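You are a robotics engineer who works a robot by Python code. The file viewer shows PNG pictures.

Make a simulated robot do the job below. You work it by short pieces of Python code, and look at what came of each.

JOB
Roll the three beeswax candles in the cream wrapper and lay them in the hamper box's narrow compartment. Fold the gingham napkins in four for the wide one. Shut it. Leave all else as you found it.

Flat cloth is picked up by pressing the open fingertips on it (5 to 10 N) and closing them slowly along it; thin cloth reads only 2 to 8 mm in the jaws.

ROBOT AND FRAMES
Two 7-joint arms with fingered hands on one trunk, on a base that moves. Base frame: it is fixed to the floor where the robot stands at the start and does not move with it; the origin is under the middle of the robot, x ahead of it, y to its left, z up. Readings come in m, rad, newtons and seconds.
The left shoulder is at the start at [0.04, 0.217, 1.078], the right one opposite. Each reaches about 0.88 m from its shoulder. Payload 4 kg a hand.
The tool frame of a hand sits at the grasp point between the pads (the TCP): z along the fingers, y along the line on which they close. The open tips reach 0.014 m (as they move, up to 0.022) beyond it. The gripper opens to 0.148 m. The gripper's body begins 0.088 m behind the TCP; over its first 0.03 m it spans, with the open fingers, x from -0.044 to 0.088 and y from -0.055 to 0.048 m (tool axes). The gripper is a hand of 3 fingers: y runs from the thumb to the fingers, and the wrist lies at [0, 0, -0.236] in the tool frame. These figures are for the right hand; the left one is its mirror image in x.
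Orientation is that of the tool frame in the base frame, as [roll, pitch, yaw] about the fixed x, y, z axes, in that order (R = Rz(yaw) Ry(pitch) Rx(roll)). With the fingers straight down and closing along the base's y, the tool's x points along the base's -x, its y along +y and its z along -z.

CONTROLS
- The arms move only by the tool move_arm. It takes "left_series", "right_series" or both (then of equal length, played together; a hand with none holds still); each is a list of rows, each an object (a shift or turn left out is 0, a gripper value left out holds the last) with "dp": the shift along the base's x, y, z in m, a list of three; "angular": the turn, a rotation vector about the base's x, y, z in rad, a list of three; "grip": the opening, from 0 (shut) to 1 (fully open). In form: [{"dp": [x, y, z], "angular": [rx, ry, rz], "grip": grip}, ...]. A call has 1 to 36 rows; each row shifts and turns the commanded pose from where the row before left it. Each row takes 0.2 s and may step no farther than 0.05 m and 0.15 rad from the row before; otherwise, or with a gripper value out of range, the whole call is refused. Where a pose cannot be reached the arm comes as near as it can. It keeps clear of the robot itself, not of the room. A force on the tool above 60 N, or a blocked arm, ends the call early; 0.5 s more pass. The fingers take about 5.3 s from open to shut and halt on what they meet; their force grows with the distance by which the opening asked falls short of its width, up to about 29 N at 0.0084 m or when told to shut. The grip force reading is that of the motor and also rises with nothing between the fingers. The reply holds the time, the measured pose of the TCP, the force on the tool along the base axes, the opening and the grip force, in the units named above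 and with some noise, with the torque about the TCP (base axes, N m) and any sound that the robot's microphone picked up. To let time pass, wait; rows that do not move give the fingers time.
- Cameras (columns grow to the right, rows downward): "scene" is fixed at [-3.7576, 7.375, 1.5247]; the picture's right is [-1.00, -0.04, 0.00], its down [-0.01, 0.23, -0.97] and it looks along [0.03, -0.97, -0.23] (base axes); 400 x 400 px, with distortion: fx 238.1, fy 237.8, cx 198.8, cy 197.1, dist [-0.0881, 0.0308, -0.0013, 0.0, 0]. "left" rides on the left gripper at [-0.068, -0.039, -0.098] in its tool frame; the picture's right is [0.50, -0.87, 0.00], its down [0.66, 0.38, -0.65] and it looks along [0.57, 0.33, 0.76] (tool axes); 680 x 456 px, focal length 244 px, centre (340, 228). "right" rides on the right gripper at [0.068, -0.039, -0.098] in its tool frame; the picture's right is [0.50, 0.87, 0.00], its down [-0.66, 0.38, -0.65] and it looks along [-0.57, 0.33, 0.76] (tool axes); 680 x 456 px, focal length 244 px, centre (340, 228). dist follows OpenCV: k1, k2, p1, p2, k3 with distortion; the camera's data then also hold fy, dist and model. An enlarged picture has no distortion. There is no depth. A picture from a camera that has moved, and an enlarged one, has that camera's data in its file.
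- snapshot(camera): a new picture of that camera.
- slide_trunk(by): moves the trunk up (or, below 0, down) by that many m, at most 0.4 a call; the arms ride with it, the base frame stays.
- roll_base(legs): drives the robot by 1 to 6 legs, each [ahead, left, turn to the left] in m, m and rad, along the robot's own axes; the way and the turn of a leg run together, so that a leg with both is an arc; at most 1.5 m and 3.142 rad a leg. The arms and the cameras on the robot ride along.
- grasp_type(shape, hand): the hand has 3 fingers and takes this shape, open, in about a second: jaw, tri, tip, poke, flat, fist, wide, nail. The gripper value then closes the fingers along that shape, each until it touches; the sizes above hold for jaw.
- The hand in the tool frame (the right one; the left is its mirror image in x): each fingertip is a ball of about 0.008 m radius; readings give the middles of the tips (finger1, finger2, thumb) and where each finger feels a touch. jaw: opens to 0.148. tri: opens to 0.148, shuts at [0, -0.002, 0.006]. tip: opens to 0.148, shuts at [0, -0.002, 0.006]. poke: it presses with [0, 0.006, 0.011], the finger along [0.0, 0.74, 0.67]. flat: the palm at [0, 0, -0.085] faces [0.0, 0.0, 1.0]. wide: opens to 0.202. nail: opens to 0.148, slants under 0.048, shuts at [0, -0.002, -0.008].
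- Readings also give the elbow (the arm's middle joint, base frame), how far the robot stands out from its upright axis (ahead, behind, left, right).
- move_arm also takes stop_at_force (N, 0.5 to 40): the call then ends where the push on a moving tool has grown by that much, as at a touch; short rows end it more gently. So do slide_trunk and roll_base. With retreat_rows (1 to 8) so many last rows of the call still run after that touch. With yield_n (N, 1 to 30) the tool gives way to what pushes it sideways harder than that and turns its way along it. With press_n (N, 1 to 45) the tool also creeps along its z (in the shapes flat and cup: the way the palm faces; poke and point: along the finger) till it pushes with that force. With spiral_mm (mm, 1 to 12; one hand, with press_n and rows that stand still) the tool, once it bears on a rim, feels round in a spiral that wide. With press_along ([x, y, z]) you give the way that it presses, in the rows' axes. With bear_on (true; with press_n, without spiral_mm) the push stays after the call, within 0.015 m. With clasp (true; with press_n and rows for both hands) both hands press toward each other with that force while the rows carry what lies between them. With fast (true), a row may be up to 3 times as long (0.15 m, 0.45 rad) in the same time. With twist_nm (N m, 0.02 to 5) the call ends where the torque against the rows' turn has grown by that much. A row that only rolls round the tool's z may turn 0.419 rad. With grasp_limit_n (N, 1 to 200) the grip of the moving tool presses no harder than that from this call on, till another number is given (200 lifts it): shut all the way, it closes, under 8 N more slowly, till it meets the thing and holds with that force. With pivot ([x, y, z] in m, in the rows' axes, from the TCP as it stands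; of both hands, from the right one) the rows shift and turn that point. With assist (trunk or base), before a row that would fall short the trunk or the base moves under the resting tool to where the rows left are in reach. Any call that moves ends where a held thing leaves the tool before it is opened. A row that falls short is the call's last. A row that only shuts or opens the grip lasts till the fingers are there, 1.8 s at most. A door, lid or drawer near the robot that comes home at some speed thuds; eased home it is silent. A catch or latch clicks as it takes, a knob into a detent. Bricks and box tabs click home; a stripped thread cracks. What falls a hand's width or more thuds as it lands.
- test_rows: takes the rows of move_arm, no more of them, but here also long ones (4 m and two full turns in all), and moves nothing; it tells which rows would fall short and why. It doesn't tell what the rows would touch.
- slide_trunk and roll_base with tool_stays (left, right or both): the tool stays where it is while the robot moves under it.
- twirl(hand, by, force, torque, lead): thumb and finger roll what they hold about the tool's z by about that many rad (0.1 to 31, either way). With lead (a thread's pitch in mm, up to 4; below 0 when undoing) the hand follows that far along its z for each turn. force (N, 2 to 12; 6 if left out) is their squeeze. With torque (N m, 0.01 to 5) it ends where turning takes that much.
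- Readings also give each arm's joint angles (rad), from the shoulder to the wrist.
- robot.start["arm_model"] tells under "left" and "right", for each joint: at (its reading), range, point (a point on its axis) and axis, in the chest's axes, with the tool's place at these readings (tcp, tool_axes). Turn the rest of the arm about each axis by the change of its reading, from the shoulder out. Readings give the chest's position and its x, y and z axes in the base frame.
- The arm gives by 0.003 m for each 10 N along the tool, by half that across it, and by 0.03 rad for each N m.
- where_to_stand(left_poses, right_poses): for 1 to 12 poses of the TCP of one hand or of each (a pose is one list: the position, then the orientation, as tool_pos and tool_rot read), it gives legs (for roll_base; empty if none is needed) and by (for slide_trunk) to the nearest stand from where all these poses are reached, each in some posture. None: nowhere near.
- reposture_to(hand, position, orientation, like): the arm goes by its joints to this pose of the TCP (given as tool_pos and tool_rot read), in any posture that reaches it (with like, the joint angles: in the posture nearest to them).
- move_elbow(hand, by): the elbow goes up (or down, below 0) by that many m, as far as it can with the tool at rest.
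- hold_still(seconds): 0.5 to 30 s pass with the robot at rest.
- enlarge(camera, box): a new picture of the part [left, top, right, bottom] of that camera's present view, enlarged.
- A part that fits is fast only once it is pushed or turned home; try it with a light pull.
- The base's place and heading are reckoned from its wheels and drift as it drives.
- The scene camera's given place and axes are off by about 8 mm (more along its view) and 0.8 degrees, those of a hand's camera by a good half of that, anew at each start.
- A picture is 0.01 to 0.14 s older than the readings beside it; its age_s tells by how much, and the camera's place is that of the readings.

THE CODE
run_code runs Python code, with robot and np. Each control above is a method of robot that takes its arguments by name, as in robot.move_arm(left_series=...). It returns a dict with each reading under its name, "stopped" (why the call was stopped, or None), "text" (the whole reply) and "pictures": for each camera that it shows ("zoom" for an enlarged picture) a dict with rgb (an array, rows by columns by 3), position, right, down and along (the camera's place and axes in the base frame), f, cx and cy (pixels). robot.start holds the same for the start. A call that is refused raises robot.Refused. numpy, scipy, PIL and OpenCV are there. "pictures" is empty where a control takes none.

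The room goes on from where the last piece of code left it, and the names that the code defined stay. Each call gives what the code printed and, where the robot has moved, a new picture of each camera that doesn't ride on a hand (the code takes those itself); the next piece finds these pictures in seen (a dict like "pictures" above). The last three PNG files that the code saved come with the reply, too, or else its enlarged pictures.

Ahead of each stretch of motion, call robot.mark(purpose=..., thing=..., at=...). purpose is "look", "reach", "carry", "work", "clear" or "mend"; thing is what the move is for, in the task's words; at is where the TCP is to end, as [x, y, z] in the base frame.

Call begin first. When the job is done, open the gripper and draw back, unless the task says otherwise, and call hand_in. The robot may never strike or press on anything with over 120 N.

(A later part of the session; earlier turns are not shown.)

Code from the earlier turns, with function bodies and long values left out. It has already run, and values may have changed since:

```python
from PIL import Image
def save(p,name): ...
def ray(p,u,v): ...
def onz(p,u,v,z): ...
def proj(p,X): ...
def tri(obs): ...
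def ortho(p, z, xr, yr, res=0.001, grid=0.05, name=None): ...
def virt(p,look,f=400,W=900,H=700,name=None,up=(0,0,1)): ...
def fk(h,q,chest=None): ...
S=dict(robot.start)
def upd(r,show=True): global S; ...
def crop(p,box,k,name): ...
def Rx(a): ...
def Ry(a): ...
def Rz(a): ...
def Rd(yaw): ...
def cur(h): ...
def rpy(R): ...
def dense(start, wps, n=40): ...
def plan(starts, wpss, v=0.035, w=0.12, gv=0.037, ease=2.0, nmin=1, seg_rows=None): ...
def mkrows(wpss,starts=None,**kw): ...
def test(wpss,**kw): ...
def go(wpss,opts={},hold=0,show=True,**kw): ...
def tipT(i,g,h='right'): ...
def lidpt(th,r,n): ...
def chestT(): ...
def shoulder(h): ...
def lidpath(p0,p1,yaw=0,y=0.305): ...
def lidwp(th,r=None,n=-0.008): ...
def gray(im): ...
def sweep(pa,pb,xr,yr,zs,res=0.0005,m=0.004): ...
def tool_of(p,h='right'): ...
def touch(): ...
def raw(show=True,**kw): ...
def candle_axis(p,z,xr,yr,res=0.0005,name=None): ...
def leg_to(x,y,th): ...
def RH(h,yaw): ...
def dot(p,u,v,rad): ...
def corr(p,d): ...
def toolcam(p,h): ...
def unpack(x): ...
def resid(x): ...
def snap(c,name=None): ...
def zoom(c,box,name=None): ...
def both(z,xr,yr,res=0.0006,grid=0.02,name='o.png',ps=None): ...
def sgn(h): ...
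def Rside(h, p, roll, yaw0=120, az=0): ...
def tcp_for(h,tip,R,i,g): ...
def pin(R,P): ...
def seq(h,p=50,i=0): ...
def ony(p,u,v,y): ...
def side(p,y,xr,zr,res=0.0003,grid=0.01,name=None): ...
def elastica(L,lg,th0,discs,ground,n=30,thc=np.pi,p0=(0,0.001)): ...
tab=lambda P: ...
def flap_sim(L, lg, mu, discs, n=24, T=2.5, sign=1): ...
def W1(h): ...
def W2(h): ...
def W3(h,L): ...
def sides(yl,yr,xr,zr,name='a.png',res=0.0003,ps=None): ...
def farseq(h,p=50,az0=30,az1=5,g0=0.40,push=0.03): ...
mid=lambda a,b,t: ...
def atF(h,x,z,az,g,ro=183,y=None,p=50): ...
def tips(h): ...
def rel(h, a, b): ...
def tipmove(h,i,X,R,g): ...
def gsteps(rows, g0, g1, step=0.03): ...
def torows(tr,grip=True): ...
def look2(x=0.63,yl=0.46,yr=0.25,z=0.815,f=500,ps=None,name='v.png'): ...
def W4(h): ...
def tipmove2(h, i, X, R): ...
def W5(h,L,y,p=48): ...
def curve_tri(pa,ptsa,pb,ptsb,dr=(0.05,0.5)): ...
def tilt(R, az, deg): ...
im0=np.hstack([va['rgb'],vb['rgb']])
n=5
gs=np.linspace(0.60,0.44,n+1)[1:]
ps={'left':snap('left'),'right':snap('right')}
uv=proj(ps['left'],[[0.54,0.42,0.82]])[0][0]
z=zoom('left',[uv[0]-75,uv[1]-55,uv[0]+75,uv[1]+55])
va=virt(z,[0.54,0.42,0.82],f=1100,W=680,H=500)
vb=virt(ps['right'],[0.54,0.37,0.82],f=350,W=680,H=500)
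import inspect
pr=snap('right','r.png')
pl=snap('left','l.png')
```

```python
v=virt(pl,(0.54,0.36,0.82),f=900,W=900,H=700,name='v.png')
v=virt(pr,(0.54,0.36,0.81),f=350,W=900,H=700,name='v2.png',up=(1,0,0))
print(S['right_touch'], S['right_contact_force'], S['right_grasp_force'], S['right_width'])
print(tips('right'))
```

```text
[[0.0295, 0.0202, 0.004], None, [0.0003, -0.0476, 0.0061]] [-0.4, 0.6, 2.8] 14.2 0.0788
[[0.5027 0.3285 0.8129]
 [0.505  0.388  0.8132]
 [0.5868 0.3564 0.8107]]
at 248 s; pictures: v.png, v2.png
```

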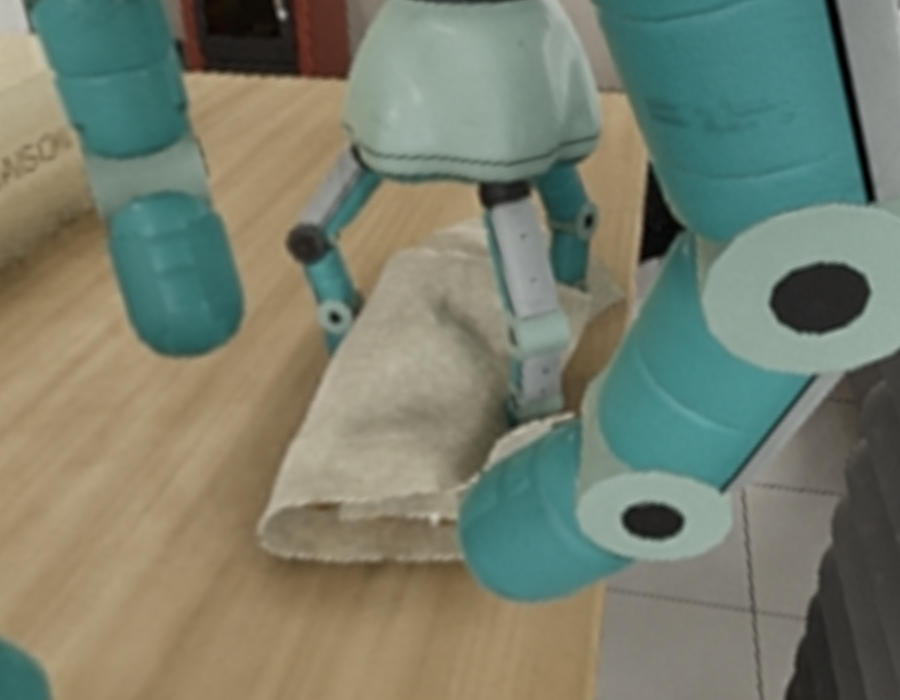

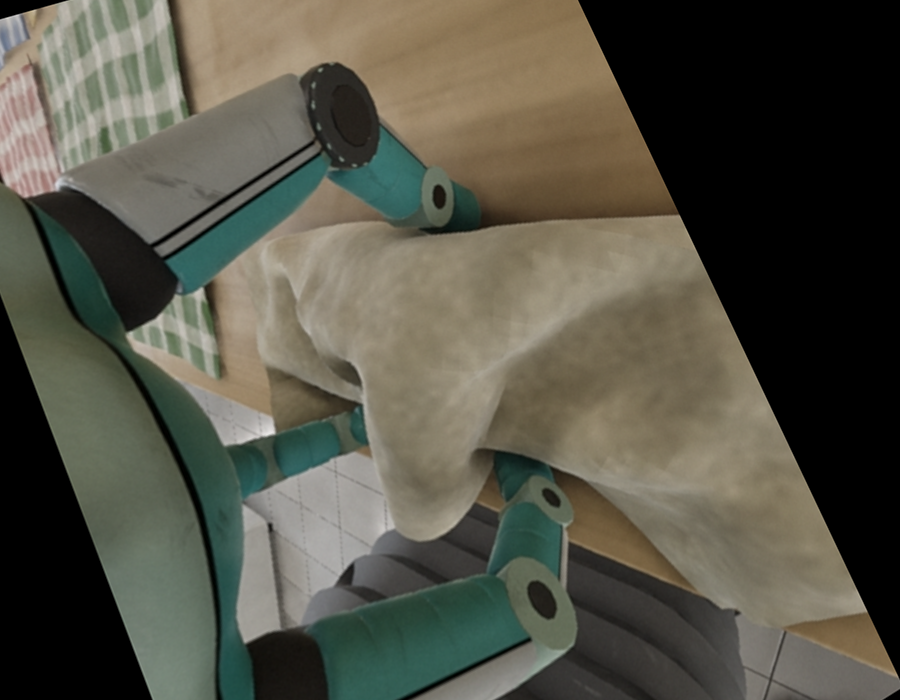

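```python
robot.mark(purpose='reach',thing='the roll of candles in the cream wrapper',at=[0.532,0.358,0.814])
r=raw(right_series=[{'dp':[0,0,0]}]*6,press_n=12)
print(tips('right'),S['right_touch'],S['right_width'],S['right_grasp_force'])
pl=snap('left','l.png');v=virt(pl,(0.54,0.36,0.82),f=900,W=900,H=700,name='v.png');pr=snap('right','r.png')
```

```text
t=249.5 stopped: None
  left [0.5196 0.601  0.9496] [ 2.934 -0.159 -0.468] F [-0.9 -0.9  0. ] w 0.0576 g 0.0
  right [0.5318 0.3579 0.8139] [-3.142 -0.002 -1.604] F [-0.7 -0.1 12.2] w 0.0781 g 14.4
[[0.5029 0.3295 0.8101]
 [0.5065 0.3872 0.8094]
 [0.5867 0.3564 0.8073]] [[0.0302, 0.0231, 0.0124], [-0.0276, 0.02, 0.0044], [-0.0002, -0.051, 0.0079]] 0.0781 14.4
at 250 s; pictures: scene, l.png, v.png, r.png
```

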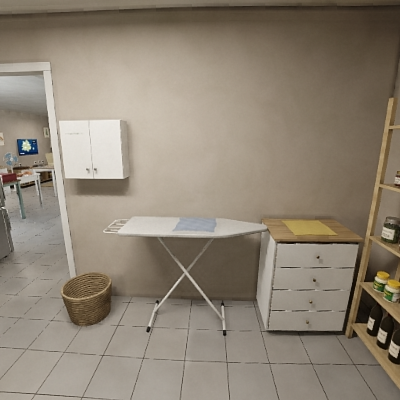

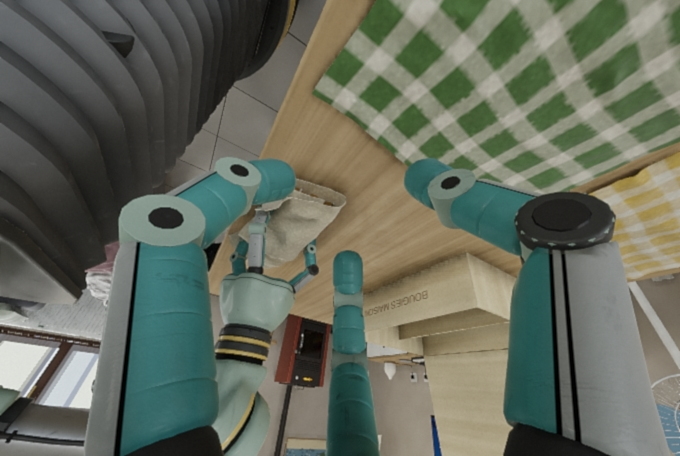

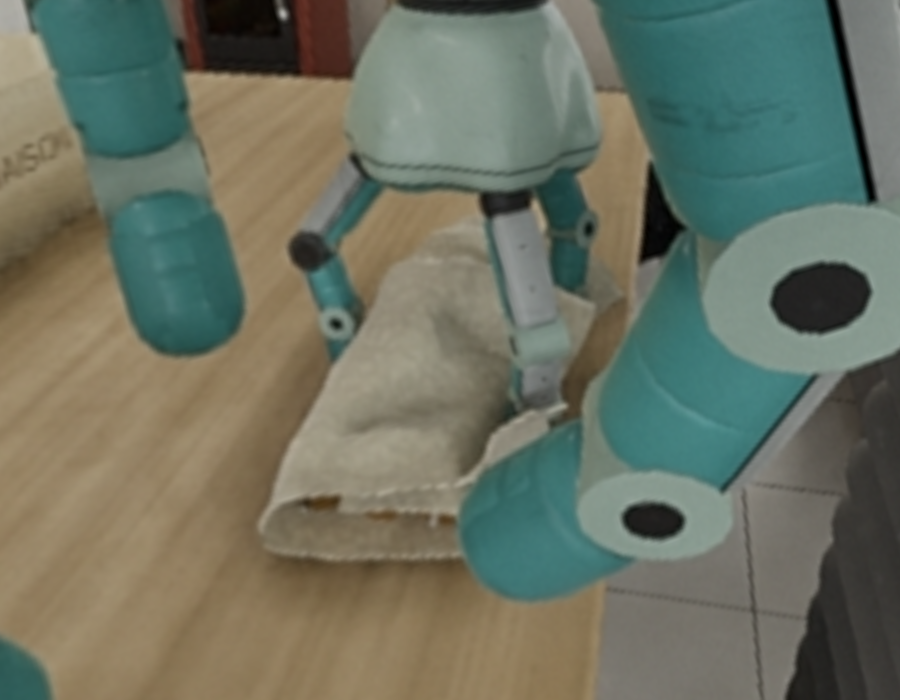

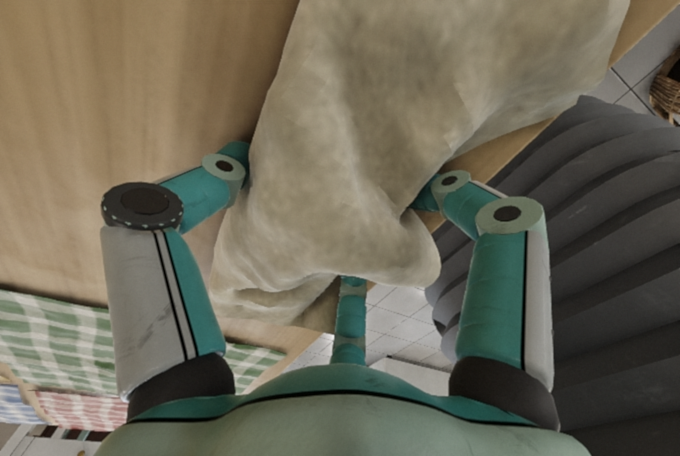

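```python
robot.mark(purpose='carry',thing='the roll of candles in the cream wrapper',at=[0.532,0.358,0.84])
r=raw(right_series=[{'dp':[0,0,d]} for d in (0.002,0.002,0.003,0.003,0.004,0.004,0.004,0.003)]+[{'dp':[0,0,0]}]*3)
print(tips('right'),S['right_touch'],S['right_width'],S['right_grasp_force'],S.get('right_mean force'))
pl=snap('left','l.png');v=virt(pl,(0.54,0.36,0.83),f=900,W=900,H=700,name='v.png');pr=snap('right','r.png')
```

```text
t=251.8 stopped: None
  left [0.5201 0.601  0.9494] [ 2.934 -0.159 -0.468] F [-0.7 -1.2  0.2] w 0.0576 g 0.1
  right [0.5326 0.3579 0.8341] [-3.14  -0.002 -1.604] F [ 0.5  0.7 -2. ] w 0.0777 g 13.8
[[0.5046 0.3307 0.8301]
 [0.5073 0.3872 0.8295]
 [0.5875 0.3564 0.8276]] [[0.0279, 0.02, 0.0044], [-0.0276, 0.0202, 0.0026], [0.0, -0.0494, 0.0057]] 0.0777 13.8 [0.44, 0.74, -1.87]
at 252 s; pictures: scene, l.png, v.png, r.png
```

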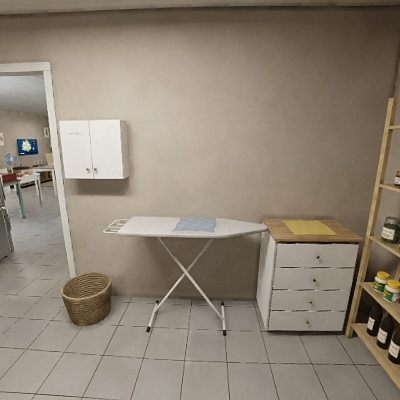

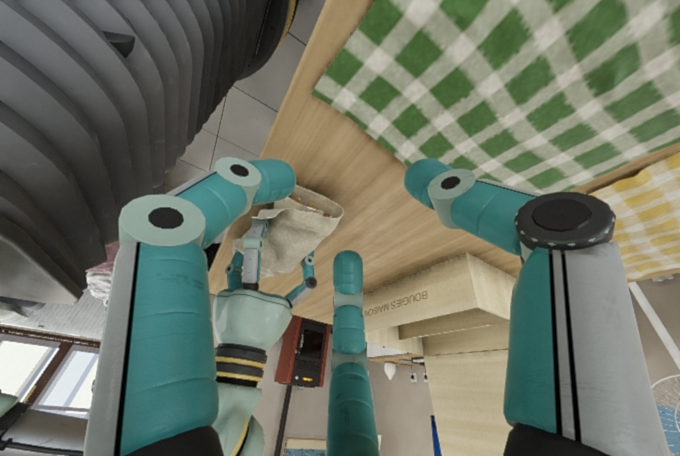

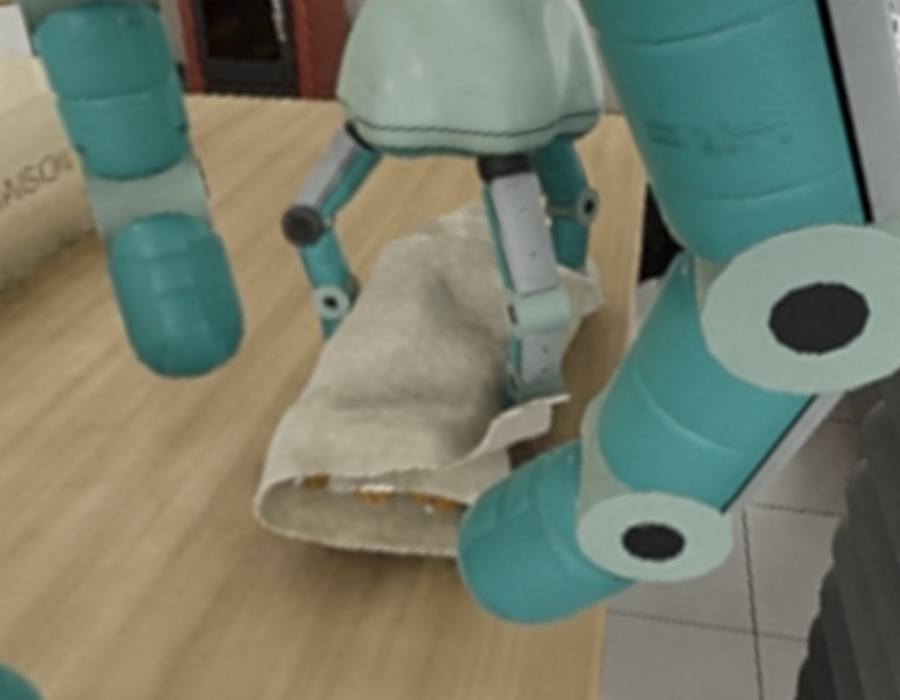

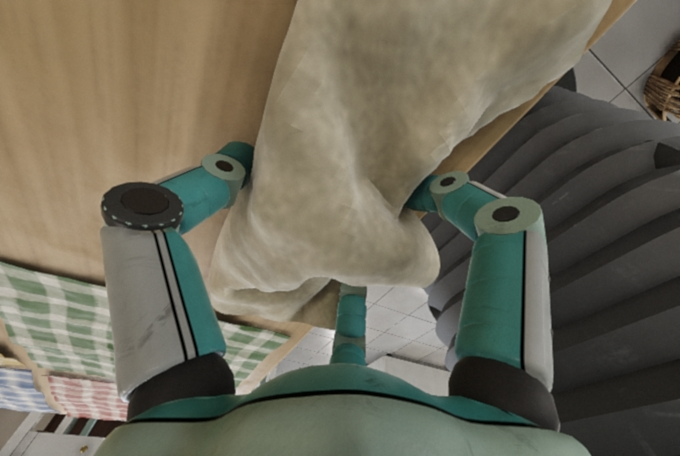

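```python
robot.mark(purpose='carry',thing='the roll of candles to the narrow compartment',at=[1.025,0.30,0.89])
R1=tilt(Rd(90),180,8)
print(R1[:,2])
wp={'right':[((0.58,0.348,0.858),tilt(Rd(89),180,3)),((0.67,0.33,0.885),R1)]}
r=go(wp,v=0.018)
print(S['right_width'],S['right_touch'])
if not r['stopped'] and S['right_width']>0.075:
    leg=leg_to(0.18,0.50,np.radians(15)); print(leg)
```

```text
[ 0.1392 -0.     -0.9903]
(wpss, starts=None, **kw)
rows 11
t=254.3 stopped: stopped in row 11 (right hand): the held thing left the tool; the commanded pose is now the measured one
  left [0.5201 0.601  0.9493] [ 2.934 -0.159 -0.468] F [-0.9 -1.1  0.4] w 0.0576 g 0.0
  right [0.6674 0.3302 0.8844] [-3.007  0.005 -1.576] F [0.9 0.5 0.4] w 0.065 g 0.1
   err right [-0.0026  0.0002 -0.0006] 0.5 q [ 1.82  0.27 -1.81  1.55 -1.94  1.62  0.78]
    ["right joints allow a turn about the tool's z of: [2.618, -3.665]", 'stopped in row 11 (right hand): the held thing left the tool; the commanded pose is now the measured one']
0.065 [[0.0279, 0.02, 0.0044], [-0.0276, 0.0202, 0.0026], [0.0, -0.0494, 0.0057]]
at 254 s; pictures: scene
```

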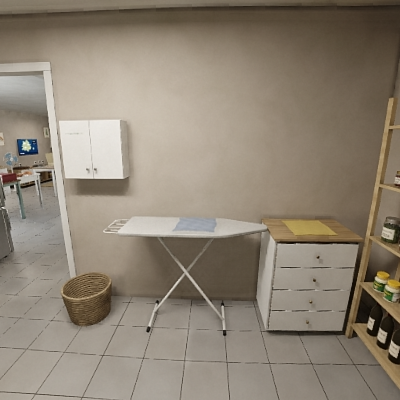

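```python
print(r['text'])
pl=snap('left','l.png');v=virt(pl,(0.62,0.35,0.82),f=700,W=900,H=700,name='v.png');pr=snap('right','r.png')
```

```text
clock: 254.3
left_tool_pos: [0.5201, 0.601, 0.9493]
left_tool_rot: [2.934, -0.159, -0.468]
left_contact_force: [-0.9, -1.1, 0.4]
left_moment: [0.19, -0.19, 0.03]
left_width: 0.0576
left_grasp_force: 0.0
left_shape: jaw
left_fingertips: [[-0.0323, 0.0188, 0.0058], [0.0328, 0.0197, 0.0055], [0.0, -0.037, 0.0061]]
left_joint angles: [1.719, 1.077, -1.395, 2.15, -1.861, 1.861, 1.607]
left_elbow: [0.357, 0.888, 1.114]
right_tool_pos: [0.6674, 0.3302, 0.8844]
right_tool_rot: [-3.007, 0.005, -1.576]
right_contact_force: [0.9, 0.5, 0.4]
right_moment: [-0.1, 0.17, 0.0]
right_width: 0.065
right_grasp_force: 0.1
right_shape: jaw
right_fingertips: [[0.035, 0.02, 0.0057], [-0.0339, 0.0191, 0.0045], [-0.0004, -0.0404, 0.0059]]
right_joint angles: [1.817, 0.269, -1.813, 1.548, -1.943, 1.62, 0.775]
right_elbow: [0.511, 0.078, 1.16]
right joints allow a turn about the tool's z of: [2.618, -3.665]
trunk travel left (down, up): [-0.249, 0.257]
robot x, y, heading: [0.1205, 0.3647, -0.005]
stands out: [0.62, 0.28, 0.59, 0.35]
chest position: [0.1252, 0.3652, 1.0782]
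chest axes: [[1.0, -0.0007, -0.0046], [0.0007, 1.0, -0.0013], [0.0046, 0.0013, 1.0]]
stopped in row 11 (right hand): the held thing left the tool; the commanded pose is now the measured one
at 254 s; pictures: l.png, v.png, r.png
```

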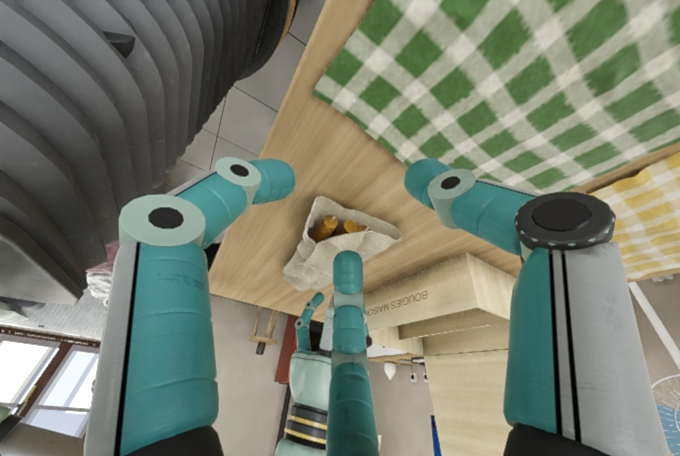

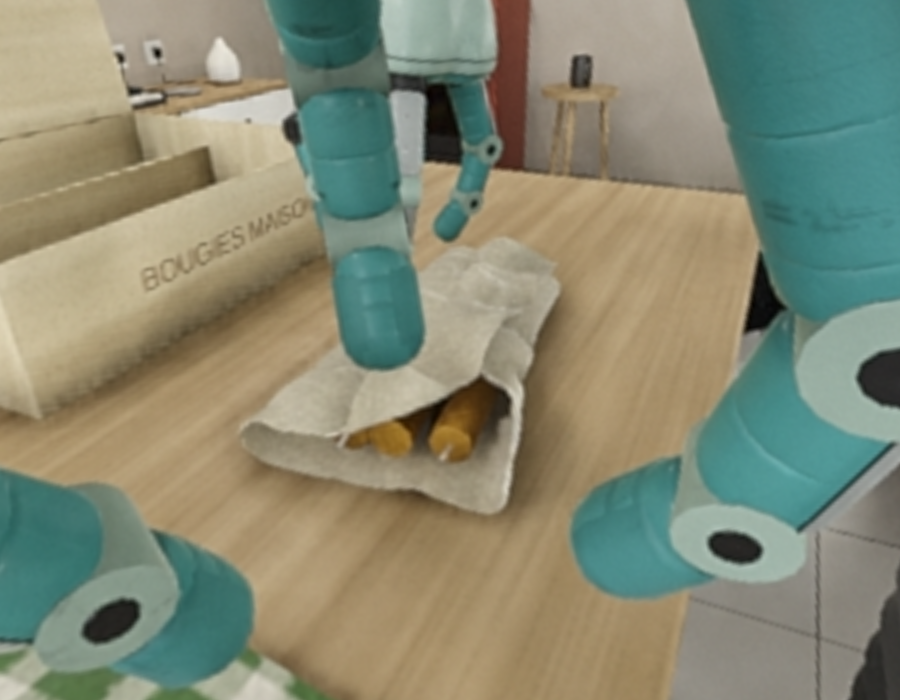

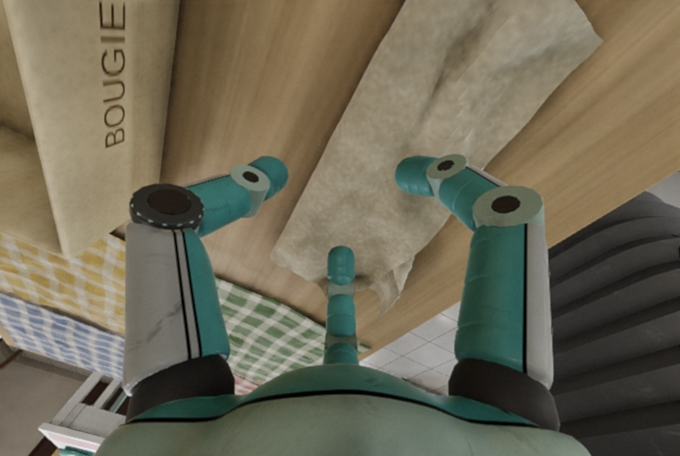

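```python
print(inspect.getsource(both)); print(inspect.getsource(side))
o=both(0.82,(0.52,0.76),(0.18,0.54),res=0.0005,ps=[pl,pr]) if True else None
```

```text
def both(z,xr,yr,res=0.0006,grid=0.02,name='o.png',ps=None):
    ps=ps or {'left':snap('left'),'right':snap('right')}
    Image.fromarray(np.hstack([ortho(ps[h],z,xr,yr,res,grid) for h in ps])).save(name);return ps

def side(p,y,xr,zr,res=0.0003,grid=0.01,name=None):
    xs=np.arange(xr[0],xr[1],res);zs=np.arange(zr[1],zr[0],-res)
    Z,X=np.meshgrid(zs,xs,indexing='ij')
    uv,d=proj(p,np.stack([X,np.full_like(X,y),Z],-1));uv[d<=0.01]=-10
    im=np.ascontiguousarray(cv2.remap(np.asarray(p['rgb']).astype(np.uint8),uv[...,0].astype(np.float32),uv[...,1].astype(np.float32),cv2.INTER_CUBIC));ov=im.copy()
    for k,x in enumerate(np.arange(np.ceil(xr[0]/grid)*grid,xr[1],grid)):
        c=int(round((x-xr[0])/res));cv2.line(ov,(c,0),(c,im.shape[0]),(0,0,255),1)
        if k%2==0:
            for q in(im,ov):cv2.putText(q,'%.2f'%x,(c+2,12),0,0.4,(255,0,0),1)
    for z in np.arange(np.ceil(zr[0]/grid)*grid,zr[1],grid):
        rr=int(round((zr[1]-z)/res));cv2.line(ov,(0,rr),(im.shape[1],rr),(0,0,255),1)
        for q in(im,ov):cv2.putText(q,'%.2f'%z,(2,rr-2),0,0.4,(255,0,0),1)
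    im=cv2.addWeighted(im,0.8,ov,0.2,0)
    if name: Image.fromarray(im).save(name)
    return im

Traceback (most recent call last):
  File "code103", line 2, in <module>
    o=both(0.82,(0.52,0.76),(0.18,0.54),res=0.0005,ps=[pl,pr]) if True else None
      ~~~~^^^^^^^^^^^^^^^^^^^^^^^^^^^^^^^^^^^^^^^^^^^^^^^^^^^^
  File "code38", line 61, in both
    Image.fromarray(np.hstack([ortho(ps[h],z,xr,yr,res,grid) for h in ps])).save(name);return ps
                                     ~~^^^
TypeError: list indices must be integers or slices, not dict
at 254 s; pictures: none, as the robot has not moved
```

```python
ps={'left':pl,'right':pr}
both(0.822,(0.52,0.76),(0.18,0.54),res=0.0005,ps=ps)
zl=zoom('left',[270,180,420,300],'zl.png')
side(zl,0.475,(0.54,0.72),(0.79,0.87),res=0.0002,name='a.png');
```

```text
at 254 s; pictures: o.png, zl.png, a.png
```

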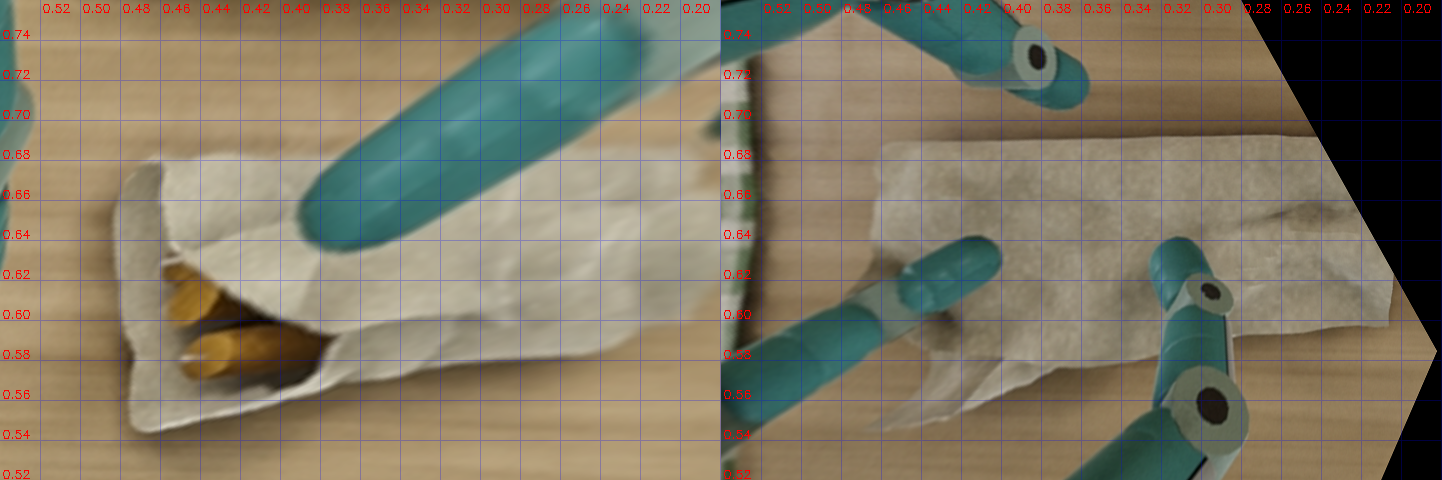

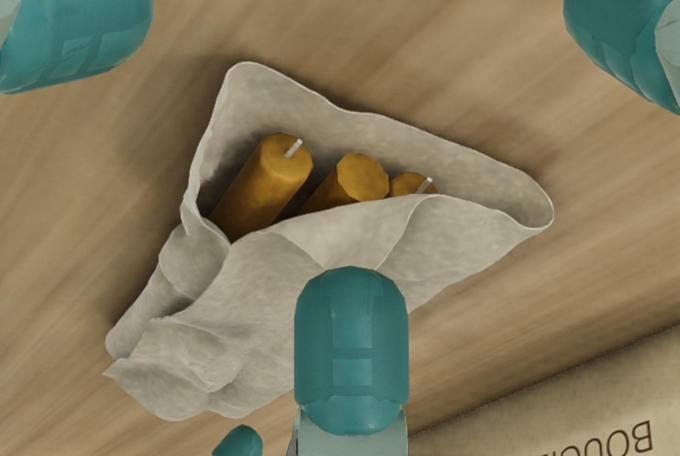

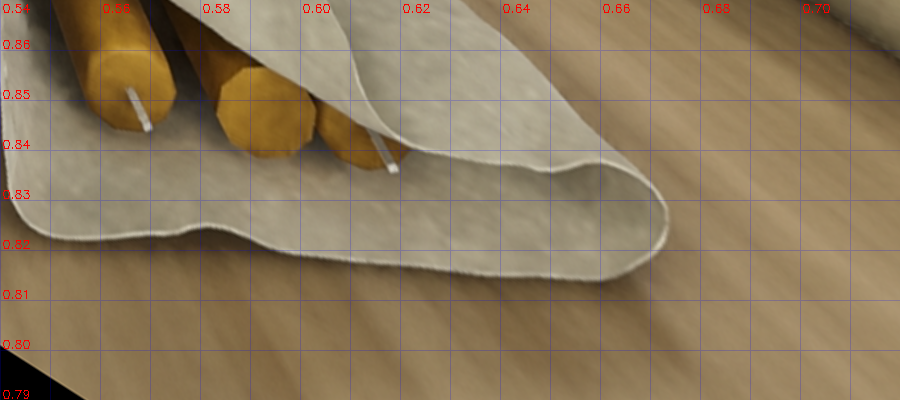

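```python
zr1=zoom('right',[260,130,520,330],'zr1.png')
zr2=zoom('right',[360,0,620,200],'zr2.png')
zl2=zoom('left',[275,190,365,300],'zl2.png')
```

```text
at 254 s; pictures: zr1.png, zr2.png, zl2.png
```

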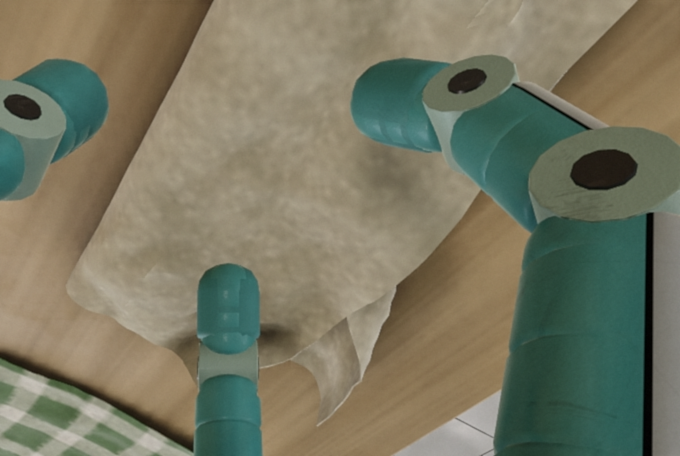

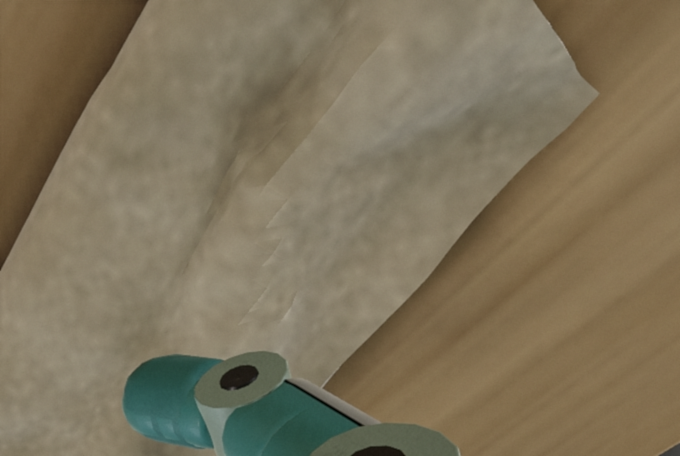

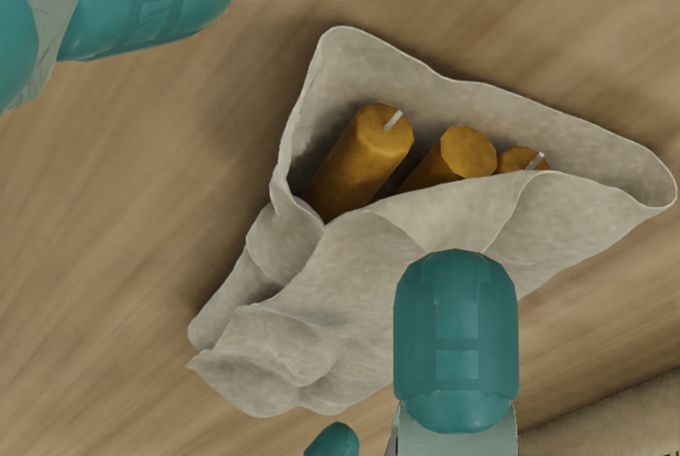

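```python
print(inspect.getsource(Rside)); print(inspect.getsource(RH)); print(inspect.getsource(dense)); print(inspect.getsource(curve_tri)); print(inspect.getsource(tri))
RLv=tilt(RH('left',15),90,25); RRv=tilt(RH('right',30),270,28)
wp={'left':[((0.60,0.535,0.945),RLv,0.45)],'right':[((0.65,0.26,0.93),tilt(RH('right',65),250,12),0.45),((0.60,0.15,0.94),RRv,0.45)]}
t=test(wp)
```

```text
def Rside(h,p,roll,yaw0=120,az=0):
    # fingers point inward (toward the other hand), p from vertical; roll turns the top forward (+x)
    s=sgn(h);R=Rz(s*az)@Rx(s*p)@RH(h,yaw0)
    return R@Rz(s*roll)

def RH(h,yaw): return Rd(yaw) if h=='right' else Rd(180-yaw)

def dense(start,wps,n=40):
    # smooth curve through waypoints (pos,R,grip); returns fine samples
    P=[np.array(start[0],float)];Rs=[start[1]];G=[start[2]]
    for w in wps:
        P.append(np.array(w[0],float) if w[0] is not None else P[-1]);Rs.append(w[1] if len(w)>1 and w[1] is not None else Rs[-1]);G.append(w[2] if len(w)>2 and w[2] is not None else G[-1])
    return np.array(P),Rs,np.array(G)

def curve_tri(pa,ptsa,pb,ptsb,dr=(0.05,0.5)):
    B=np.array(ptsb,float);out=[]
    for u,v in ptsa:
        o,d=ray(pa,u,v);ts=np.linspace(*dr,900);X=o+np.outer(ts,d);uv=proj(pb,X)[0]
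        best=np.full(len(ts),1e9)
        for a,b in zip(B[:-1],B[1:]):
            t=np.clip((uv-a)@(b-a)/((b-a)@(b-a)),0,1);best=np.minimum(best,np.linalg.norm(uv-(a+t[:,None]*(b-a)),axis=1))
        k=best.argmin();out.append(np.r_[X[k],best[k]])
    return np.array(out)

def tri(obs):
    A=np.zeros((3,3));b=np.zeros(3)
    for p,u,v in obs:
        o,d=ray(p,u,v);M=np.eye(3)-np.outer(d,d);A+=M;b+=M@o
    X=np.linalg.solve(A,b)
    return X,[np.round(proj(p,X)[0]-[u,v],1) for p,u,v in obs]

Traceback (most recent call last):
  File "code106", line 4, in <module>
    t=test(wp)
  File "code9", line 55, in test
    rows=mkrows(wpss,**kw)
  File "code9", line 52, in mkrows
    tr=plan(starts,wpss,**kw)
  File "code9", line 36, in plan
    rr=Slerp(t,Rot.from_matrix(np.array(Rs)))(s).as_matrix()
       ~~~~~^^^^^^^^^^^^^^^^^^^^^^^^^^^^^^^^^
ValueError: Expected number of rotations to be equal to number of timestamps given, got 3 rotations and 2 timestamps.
at 254 s; pictures: none, as the robot has not moved
```

```python
wp={'left':[((0.56,0.57,0.95),tilt(RH('left',22),95,20),0.42),((0.60,0.535,0.945),RLv,0.45)],'right':[((0.65,0.26,0.93),tilt(RH('right',65),250,12),0.45),((0.60,0.15,0.94),RRv,0.45)]}
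t=test(wp)
```

```text
rows 12 every row is in reach
left fingertips at the last pose, as now bent (base frame): [[0.564, 0.523, 0.944], [0.626, 0.508, 0.951], [0.61, 0.565, 0.924]]
right fingertips at the last pose, as now bent (base frame): [[0.559, 0.152, 0.935], [0.62, 0.183, 0.952], [0.62, 0.122, 0.918]]
at 254 s; pictures: scene
```

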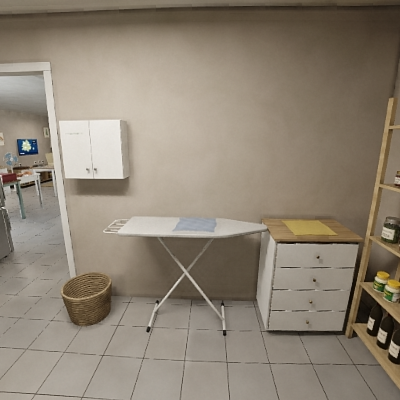

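```python
robot.mark(purpose='mend',thing='the loosened cream wrapper',at=[0.60,0.535,0.945])
r=go(wp)
pl=snap('left','l.png');pr=snap('right','r.png');ps={'left':pl,'right':pr}
both(0.825,(0.52,0.74),(0.17,0.53),res=0.0005,ps=ps);
```

```text
rows 12
t=257.6 stopped: None
  left [0.5997 0.5335 0.9451] [ 2.723 -0.108 -0.243] F [-2.2 -0.5 -0.5] w 0.0654 g 0.0
  right [0.5998 0.1493 0.9396] [ 2.711  0.241 -2.669] F [ 0.8  0.5 -0.3] w 0.0652 g 0.0
   err left [-0.0003 -0.0015  0.0001] 0.37 q [ 1.6   0.86 -1.34  1.83 -1.79  1.74  1.76]
   err right [-0.0002 -0.0007 -0.0004] 0.24 q [ 1.7   0.99 -1.52  1.8  -1.61  1.61  1.37]
    ["left joints allow a turn about the tool's z of: [4.712, -1.222]", "right joints allow a turn about the tool's z of: [1.571, -4.363]"]
at 258 s; pictures: scene, l.png, r.png, o.png
```

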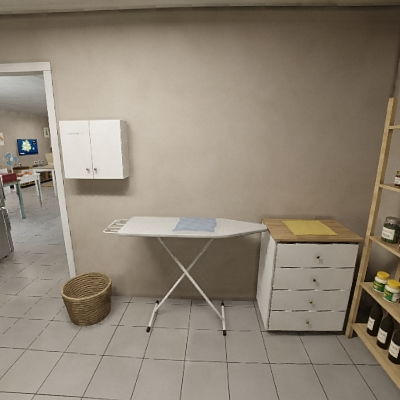

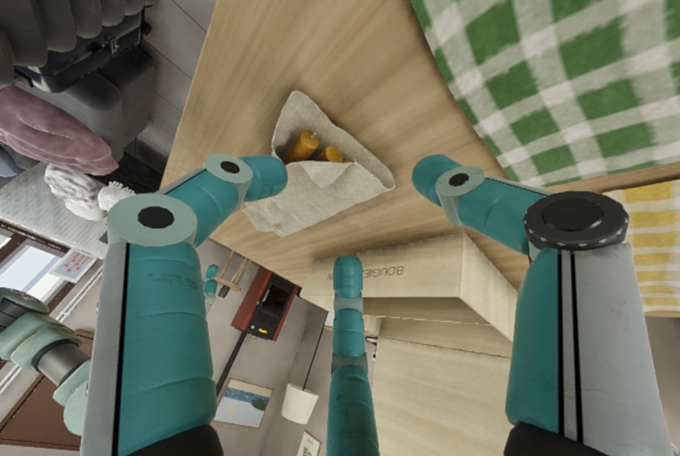

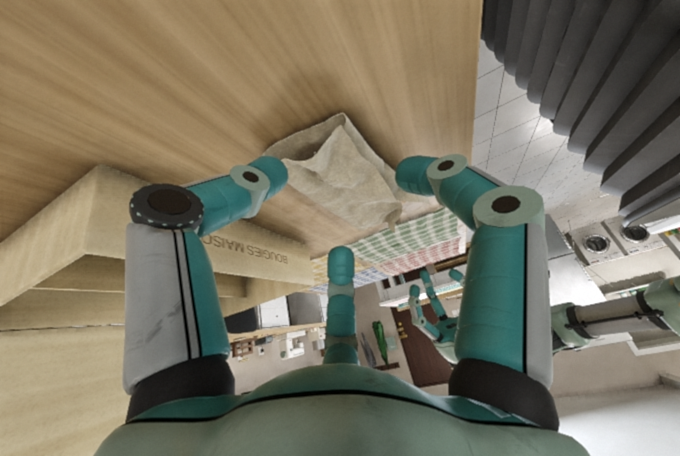

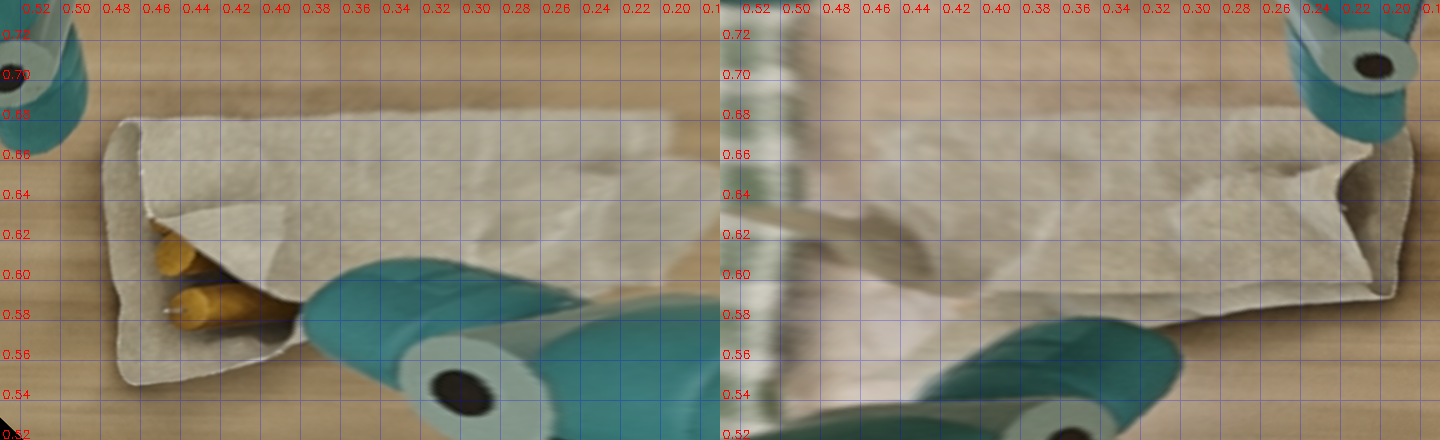

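```python
zl=zoom('left',[225,80,425,245],'zl.png'); zr=zoom('right',[250,100,440,245],'zr.png')
v1=virt(zl,(0.615,0.43,0.82),f=1300,W=900,H=650); v2=virt(zr,(0.63,0.26,0.82),f=1300,W=900,H=650)
print(type(v1))
Image.fromarray(np.hstack([v1['rgb'] if isinstance(v1,dict) else v1, v2['rgb'] if isinstance(v2,dict) else v2])).save('v.png')
```

```text
<class 'dict'>
at 258 s; pictures: zl.png, zr.png, v.png
```

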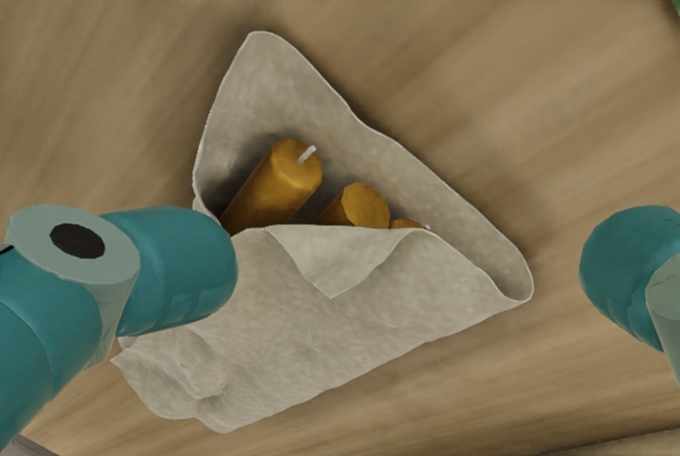

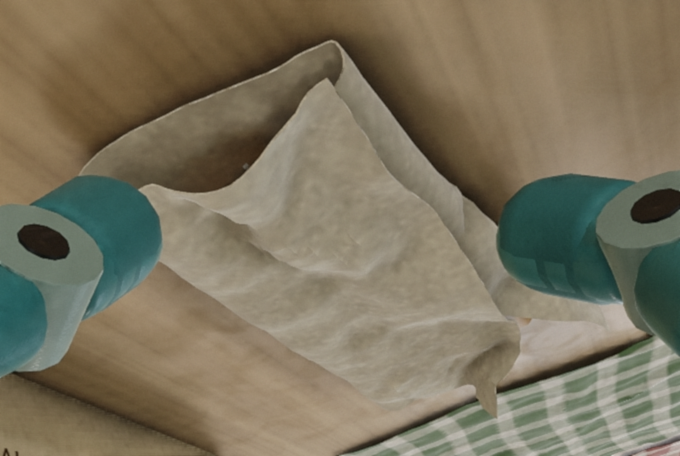

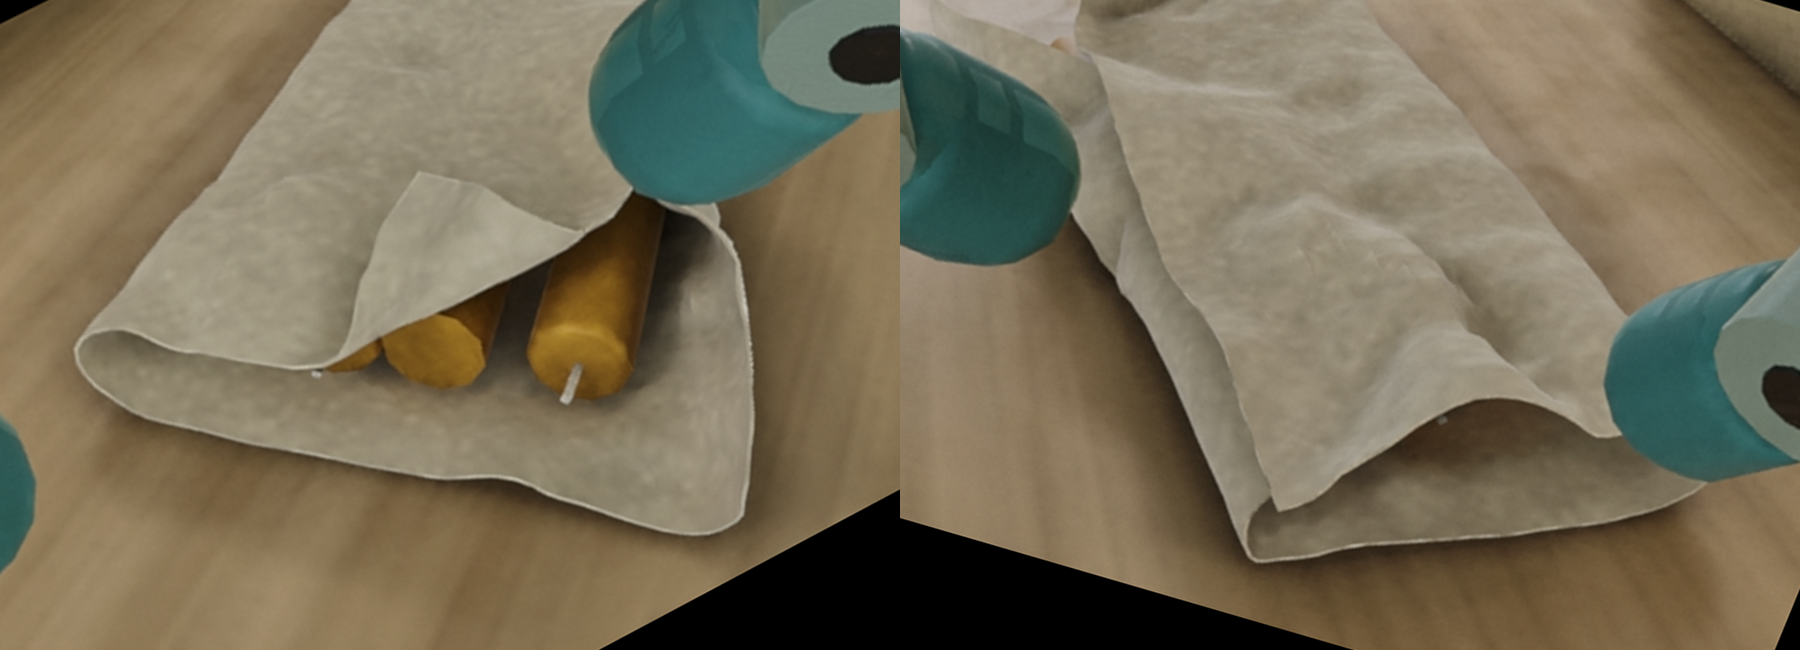

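```python
print('ear tip',tri([(zl,331,298),(zr,497,416),(zl2,462,283)][:2]))
print('right corner',tri([(zr,328,77),(zl,112,360),(zl2,188,365),(zr2,598,94)]))
print('ear base near',tri([(zl,268,227),(zl2,365,208)]))
print('ear base far',tri([(zl,418,228),(zl2,535,172)]))
print('near wick',tri([(zl,315,148),(zl2,400,112)]), 'mid end',tri([(zl,365,205),(zl2,470,152)]),'far wick',tri([(zl,428,227),(zl2,543,154)]))
print('near loop L',tri([(zl,258,31),(zl2,335,27)]),'far loop L',tri([(zl,533,292),(zl2,677,195)]))
edgeR=[(328,77),(355,125),(390,175),(432,205),(465,250),(490,295),(505,320),(520,325),(520,345),(503,375),(497,416)]
edgeL2=[(188,365),(212,350),(240,308),(275,292),(305,262),(325,225),(345,215),(365,208),(425,255),(462,283)]
print(curve_tri(zr,edgeR,zl2,edgeL2))
for z in (0.803,): print(onz(zr,332,42,z),onz(zr,82,175,z))
```

```text
ear tip (array([0.6197, 0.4335, 0.8601]), [array([-0.9, -1.4]), array([-0.7,  0.8])])
right corner (array([0.5986, 0.2062, 0.8255]), [array([2.1, 4.1]), array([ 1.8, -1.6]), array([-0.6, -0.2]), array([ 8.7, -7.4])])
ear base near (array([0.5945, 0.4054, 0.8314]), [array([-1.9,  0.8]), array([ 2. , -1.5])])
ear base far (array([0.6304, 0.4553, 0.8271]), [array([-0.5,  0.1]), array([ 0.6, -0.3])])
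near wick (array([0.5897, 0.4311, 0.8075]), [array([0. , 0.1]), array([ 0.1, -0. ])]) mid end (array([0.6173, 0.433 , 0.813 ]), [array([ 1.2, -0.3]), array([-1.2,  0.7])]) far wick (array([0.6419, 0.442 , 0.8073]), [array([ 1. , -0.1]), array([-0.9,  0.4])])
near loop L (array([0.5509, 0.4553, 0.8095]), [array([ 5.4, -2. ]), array([-4.8,  3.5])]) far loop L (array([0.685 , 0.4634, 0.8168]), [array([-0.3,  0. ]), array([ 0.4, -0.1])])
[[0.5986 0.205  0.8249 1.4112]
 [0.5997 0.2256 0.8266 0.1413]
 [0.6023 0.2697 0.815  0.1561]
 [0.5907 0.2615 0.8411 0.1871]
 [0.5908 0.309  0.8338 0.1763]
 [0.5936 0.366  0.8269 0.0157]
 [0.5938 0.3938 0.8285 0.2783]
 [0.5862 0.3692 0.8456 0.0429]
 [0.5929 0.4108 0.8367 0.6199]
 [0.6068 0.4166 0.8461 0.3099]
 [0.6187 0.4303 0.8609 0.258 ]]
[0.5961 0.2145 0.803 ] [0.6912 0.2077 0.803 ]
at 258 s; pictures: none, as the robot has not moved
```

```python
RE=tilt(RH('left',9),110,12)
nE=np.array([0.81,-0.58,0])
C=np.array([0.616,0.431,0.8435])-0.005*nE
P=C-RE@np.array([0,0,0.006])
print(P,[np.round(P+RE@tipT(i,0.27,'left'),4) for i in range(3)])
wp={'left':[(P+[-0.004,0.02,0.05],RE,0.27),(P,RE,0.27)]}
robot.mark(purpose='mend',thing="the wrapper's outer flap, left corner",at=list(P))
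r=go(wp,v=[0.03,0.018])
pl=snap('left','l.png');zr=zoom('right',[330,170,450,260],'zr.png')
```

```text
[0.6115 0.4351 0.8494] [array([0.5858, 0.4239, 0.8436]), array([0.6335, 0.4168, 0.8485]), array([0.6165, 0.461 , 0.8384])]
rows 10
t=260.1 stopped: None
  left [0.6117 0.4359 0.8491] [ 2.955 -0.103 -0.143] F [-1.2 -0.3  0. ] w 0.0393 g 0.1
  right [0.5998 0.1489 0.9395] [ 2.711  0.241 -2.669] F [1.  0.7 0. ] w 0.0652 g 0.0
   err left [ 0.0002  0.0008 -0.0003] 0.32 q [ 1.52  0.55 -1.5   1.85 -2.14  1.7   2.21]
    ["left joints allow a turn about the tool's z of: [5.236, -1.222]"]
at 260 s; pictures: scene, l.png, zr.png
```

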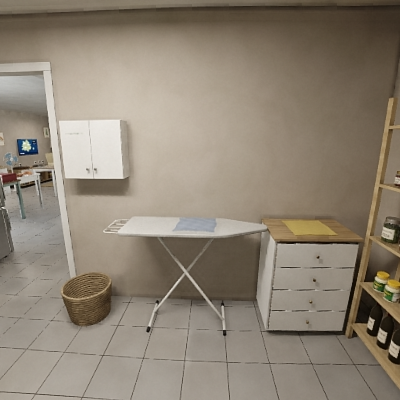

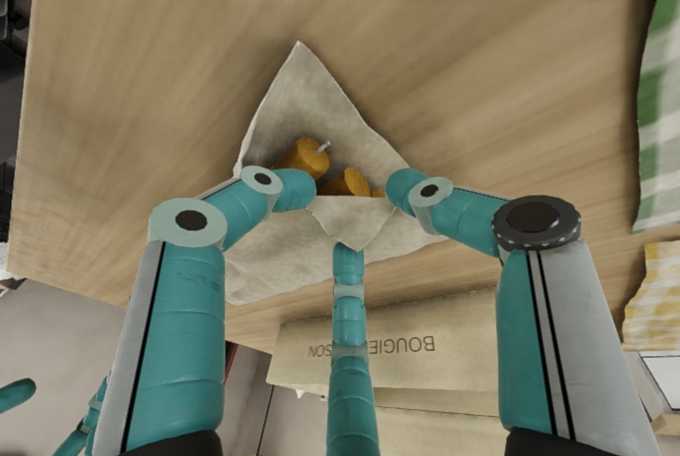

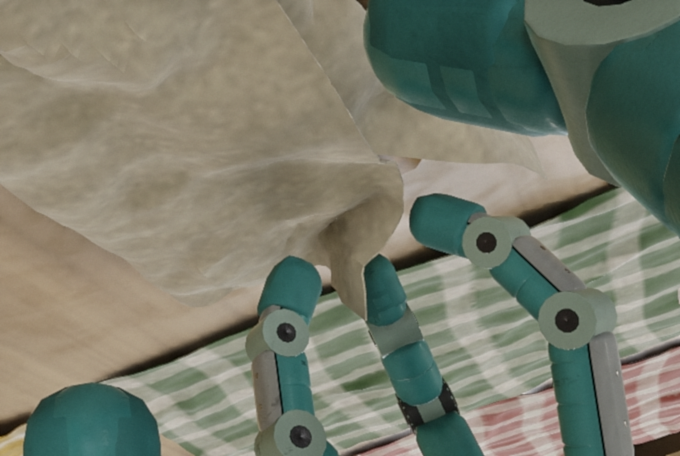

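```python
P2=P+0.004*nE+[0,0,-0.002]
r=go({'left':[(P2,RE,0.0)]},gv=0.04,opts=dict(grasp_limit_n=16),hold=2,show=False)
print(S['left_width'],S['left_grasp_force'])
pl=snap('left','l0.png')
RE2=tilt(RH('left',9),110,15)
robot.mark(purpose='mend',thing="the wrapper's outer flap, lifted",at=[0.645,0.45,0.895])
r=go({'left':[((0.63,0.445,0.875),RE,0.0),((0.645,0.45,0.895),RE2,0.0)]},v=0.014,starts={'left':(cur('left')[0],cur('left')[1],0.0)})
pl=snap('left','l.png');pr=snap('right');zr=zoom('right',[250,100,460,260],'zr.png')
```

```text
0.0114 15.4
rows 7
t=265.3 stopped: None
  left [0.645  0.4504 0.8953] [ 2.915 -0.122 -0.15 ] F [-1.2 -1.1 -0.3] w 0.0114 g 16.1
  right [0.5998 0.1489 0.9395] [ 2.711  0.241 -2.669] F [0.8 0.3 0. ] w 0.0652 g 0.1
   err left [0.     0.0004 0.0003] 0.5 q [ 1.6   0.56 -1.46  1.73 -2.05  1.72  2.05]
    ["left joints allow a turn about the tool's z of: [5.061, -1.396]"]
at 265 s; pictures: scene, l0.png, l.png, zr.png
```

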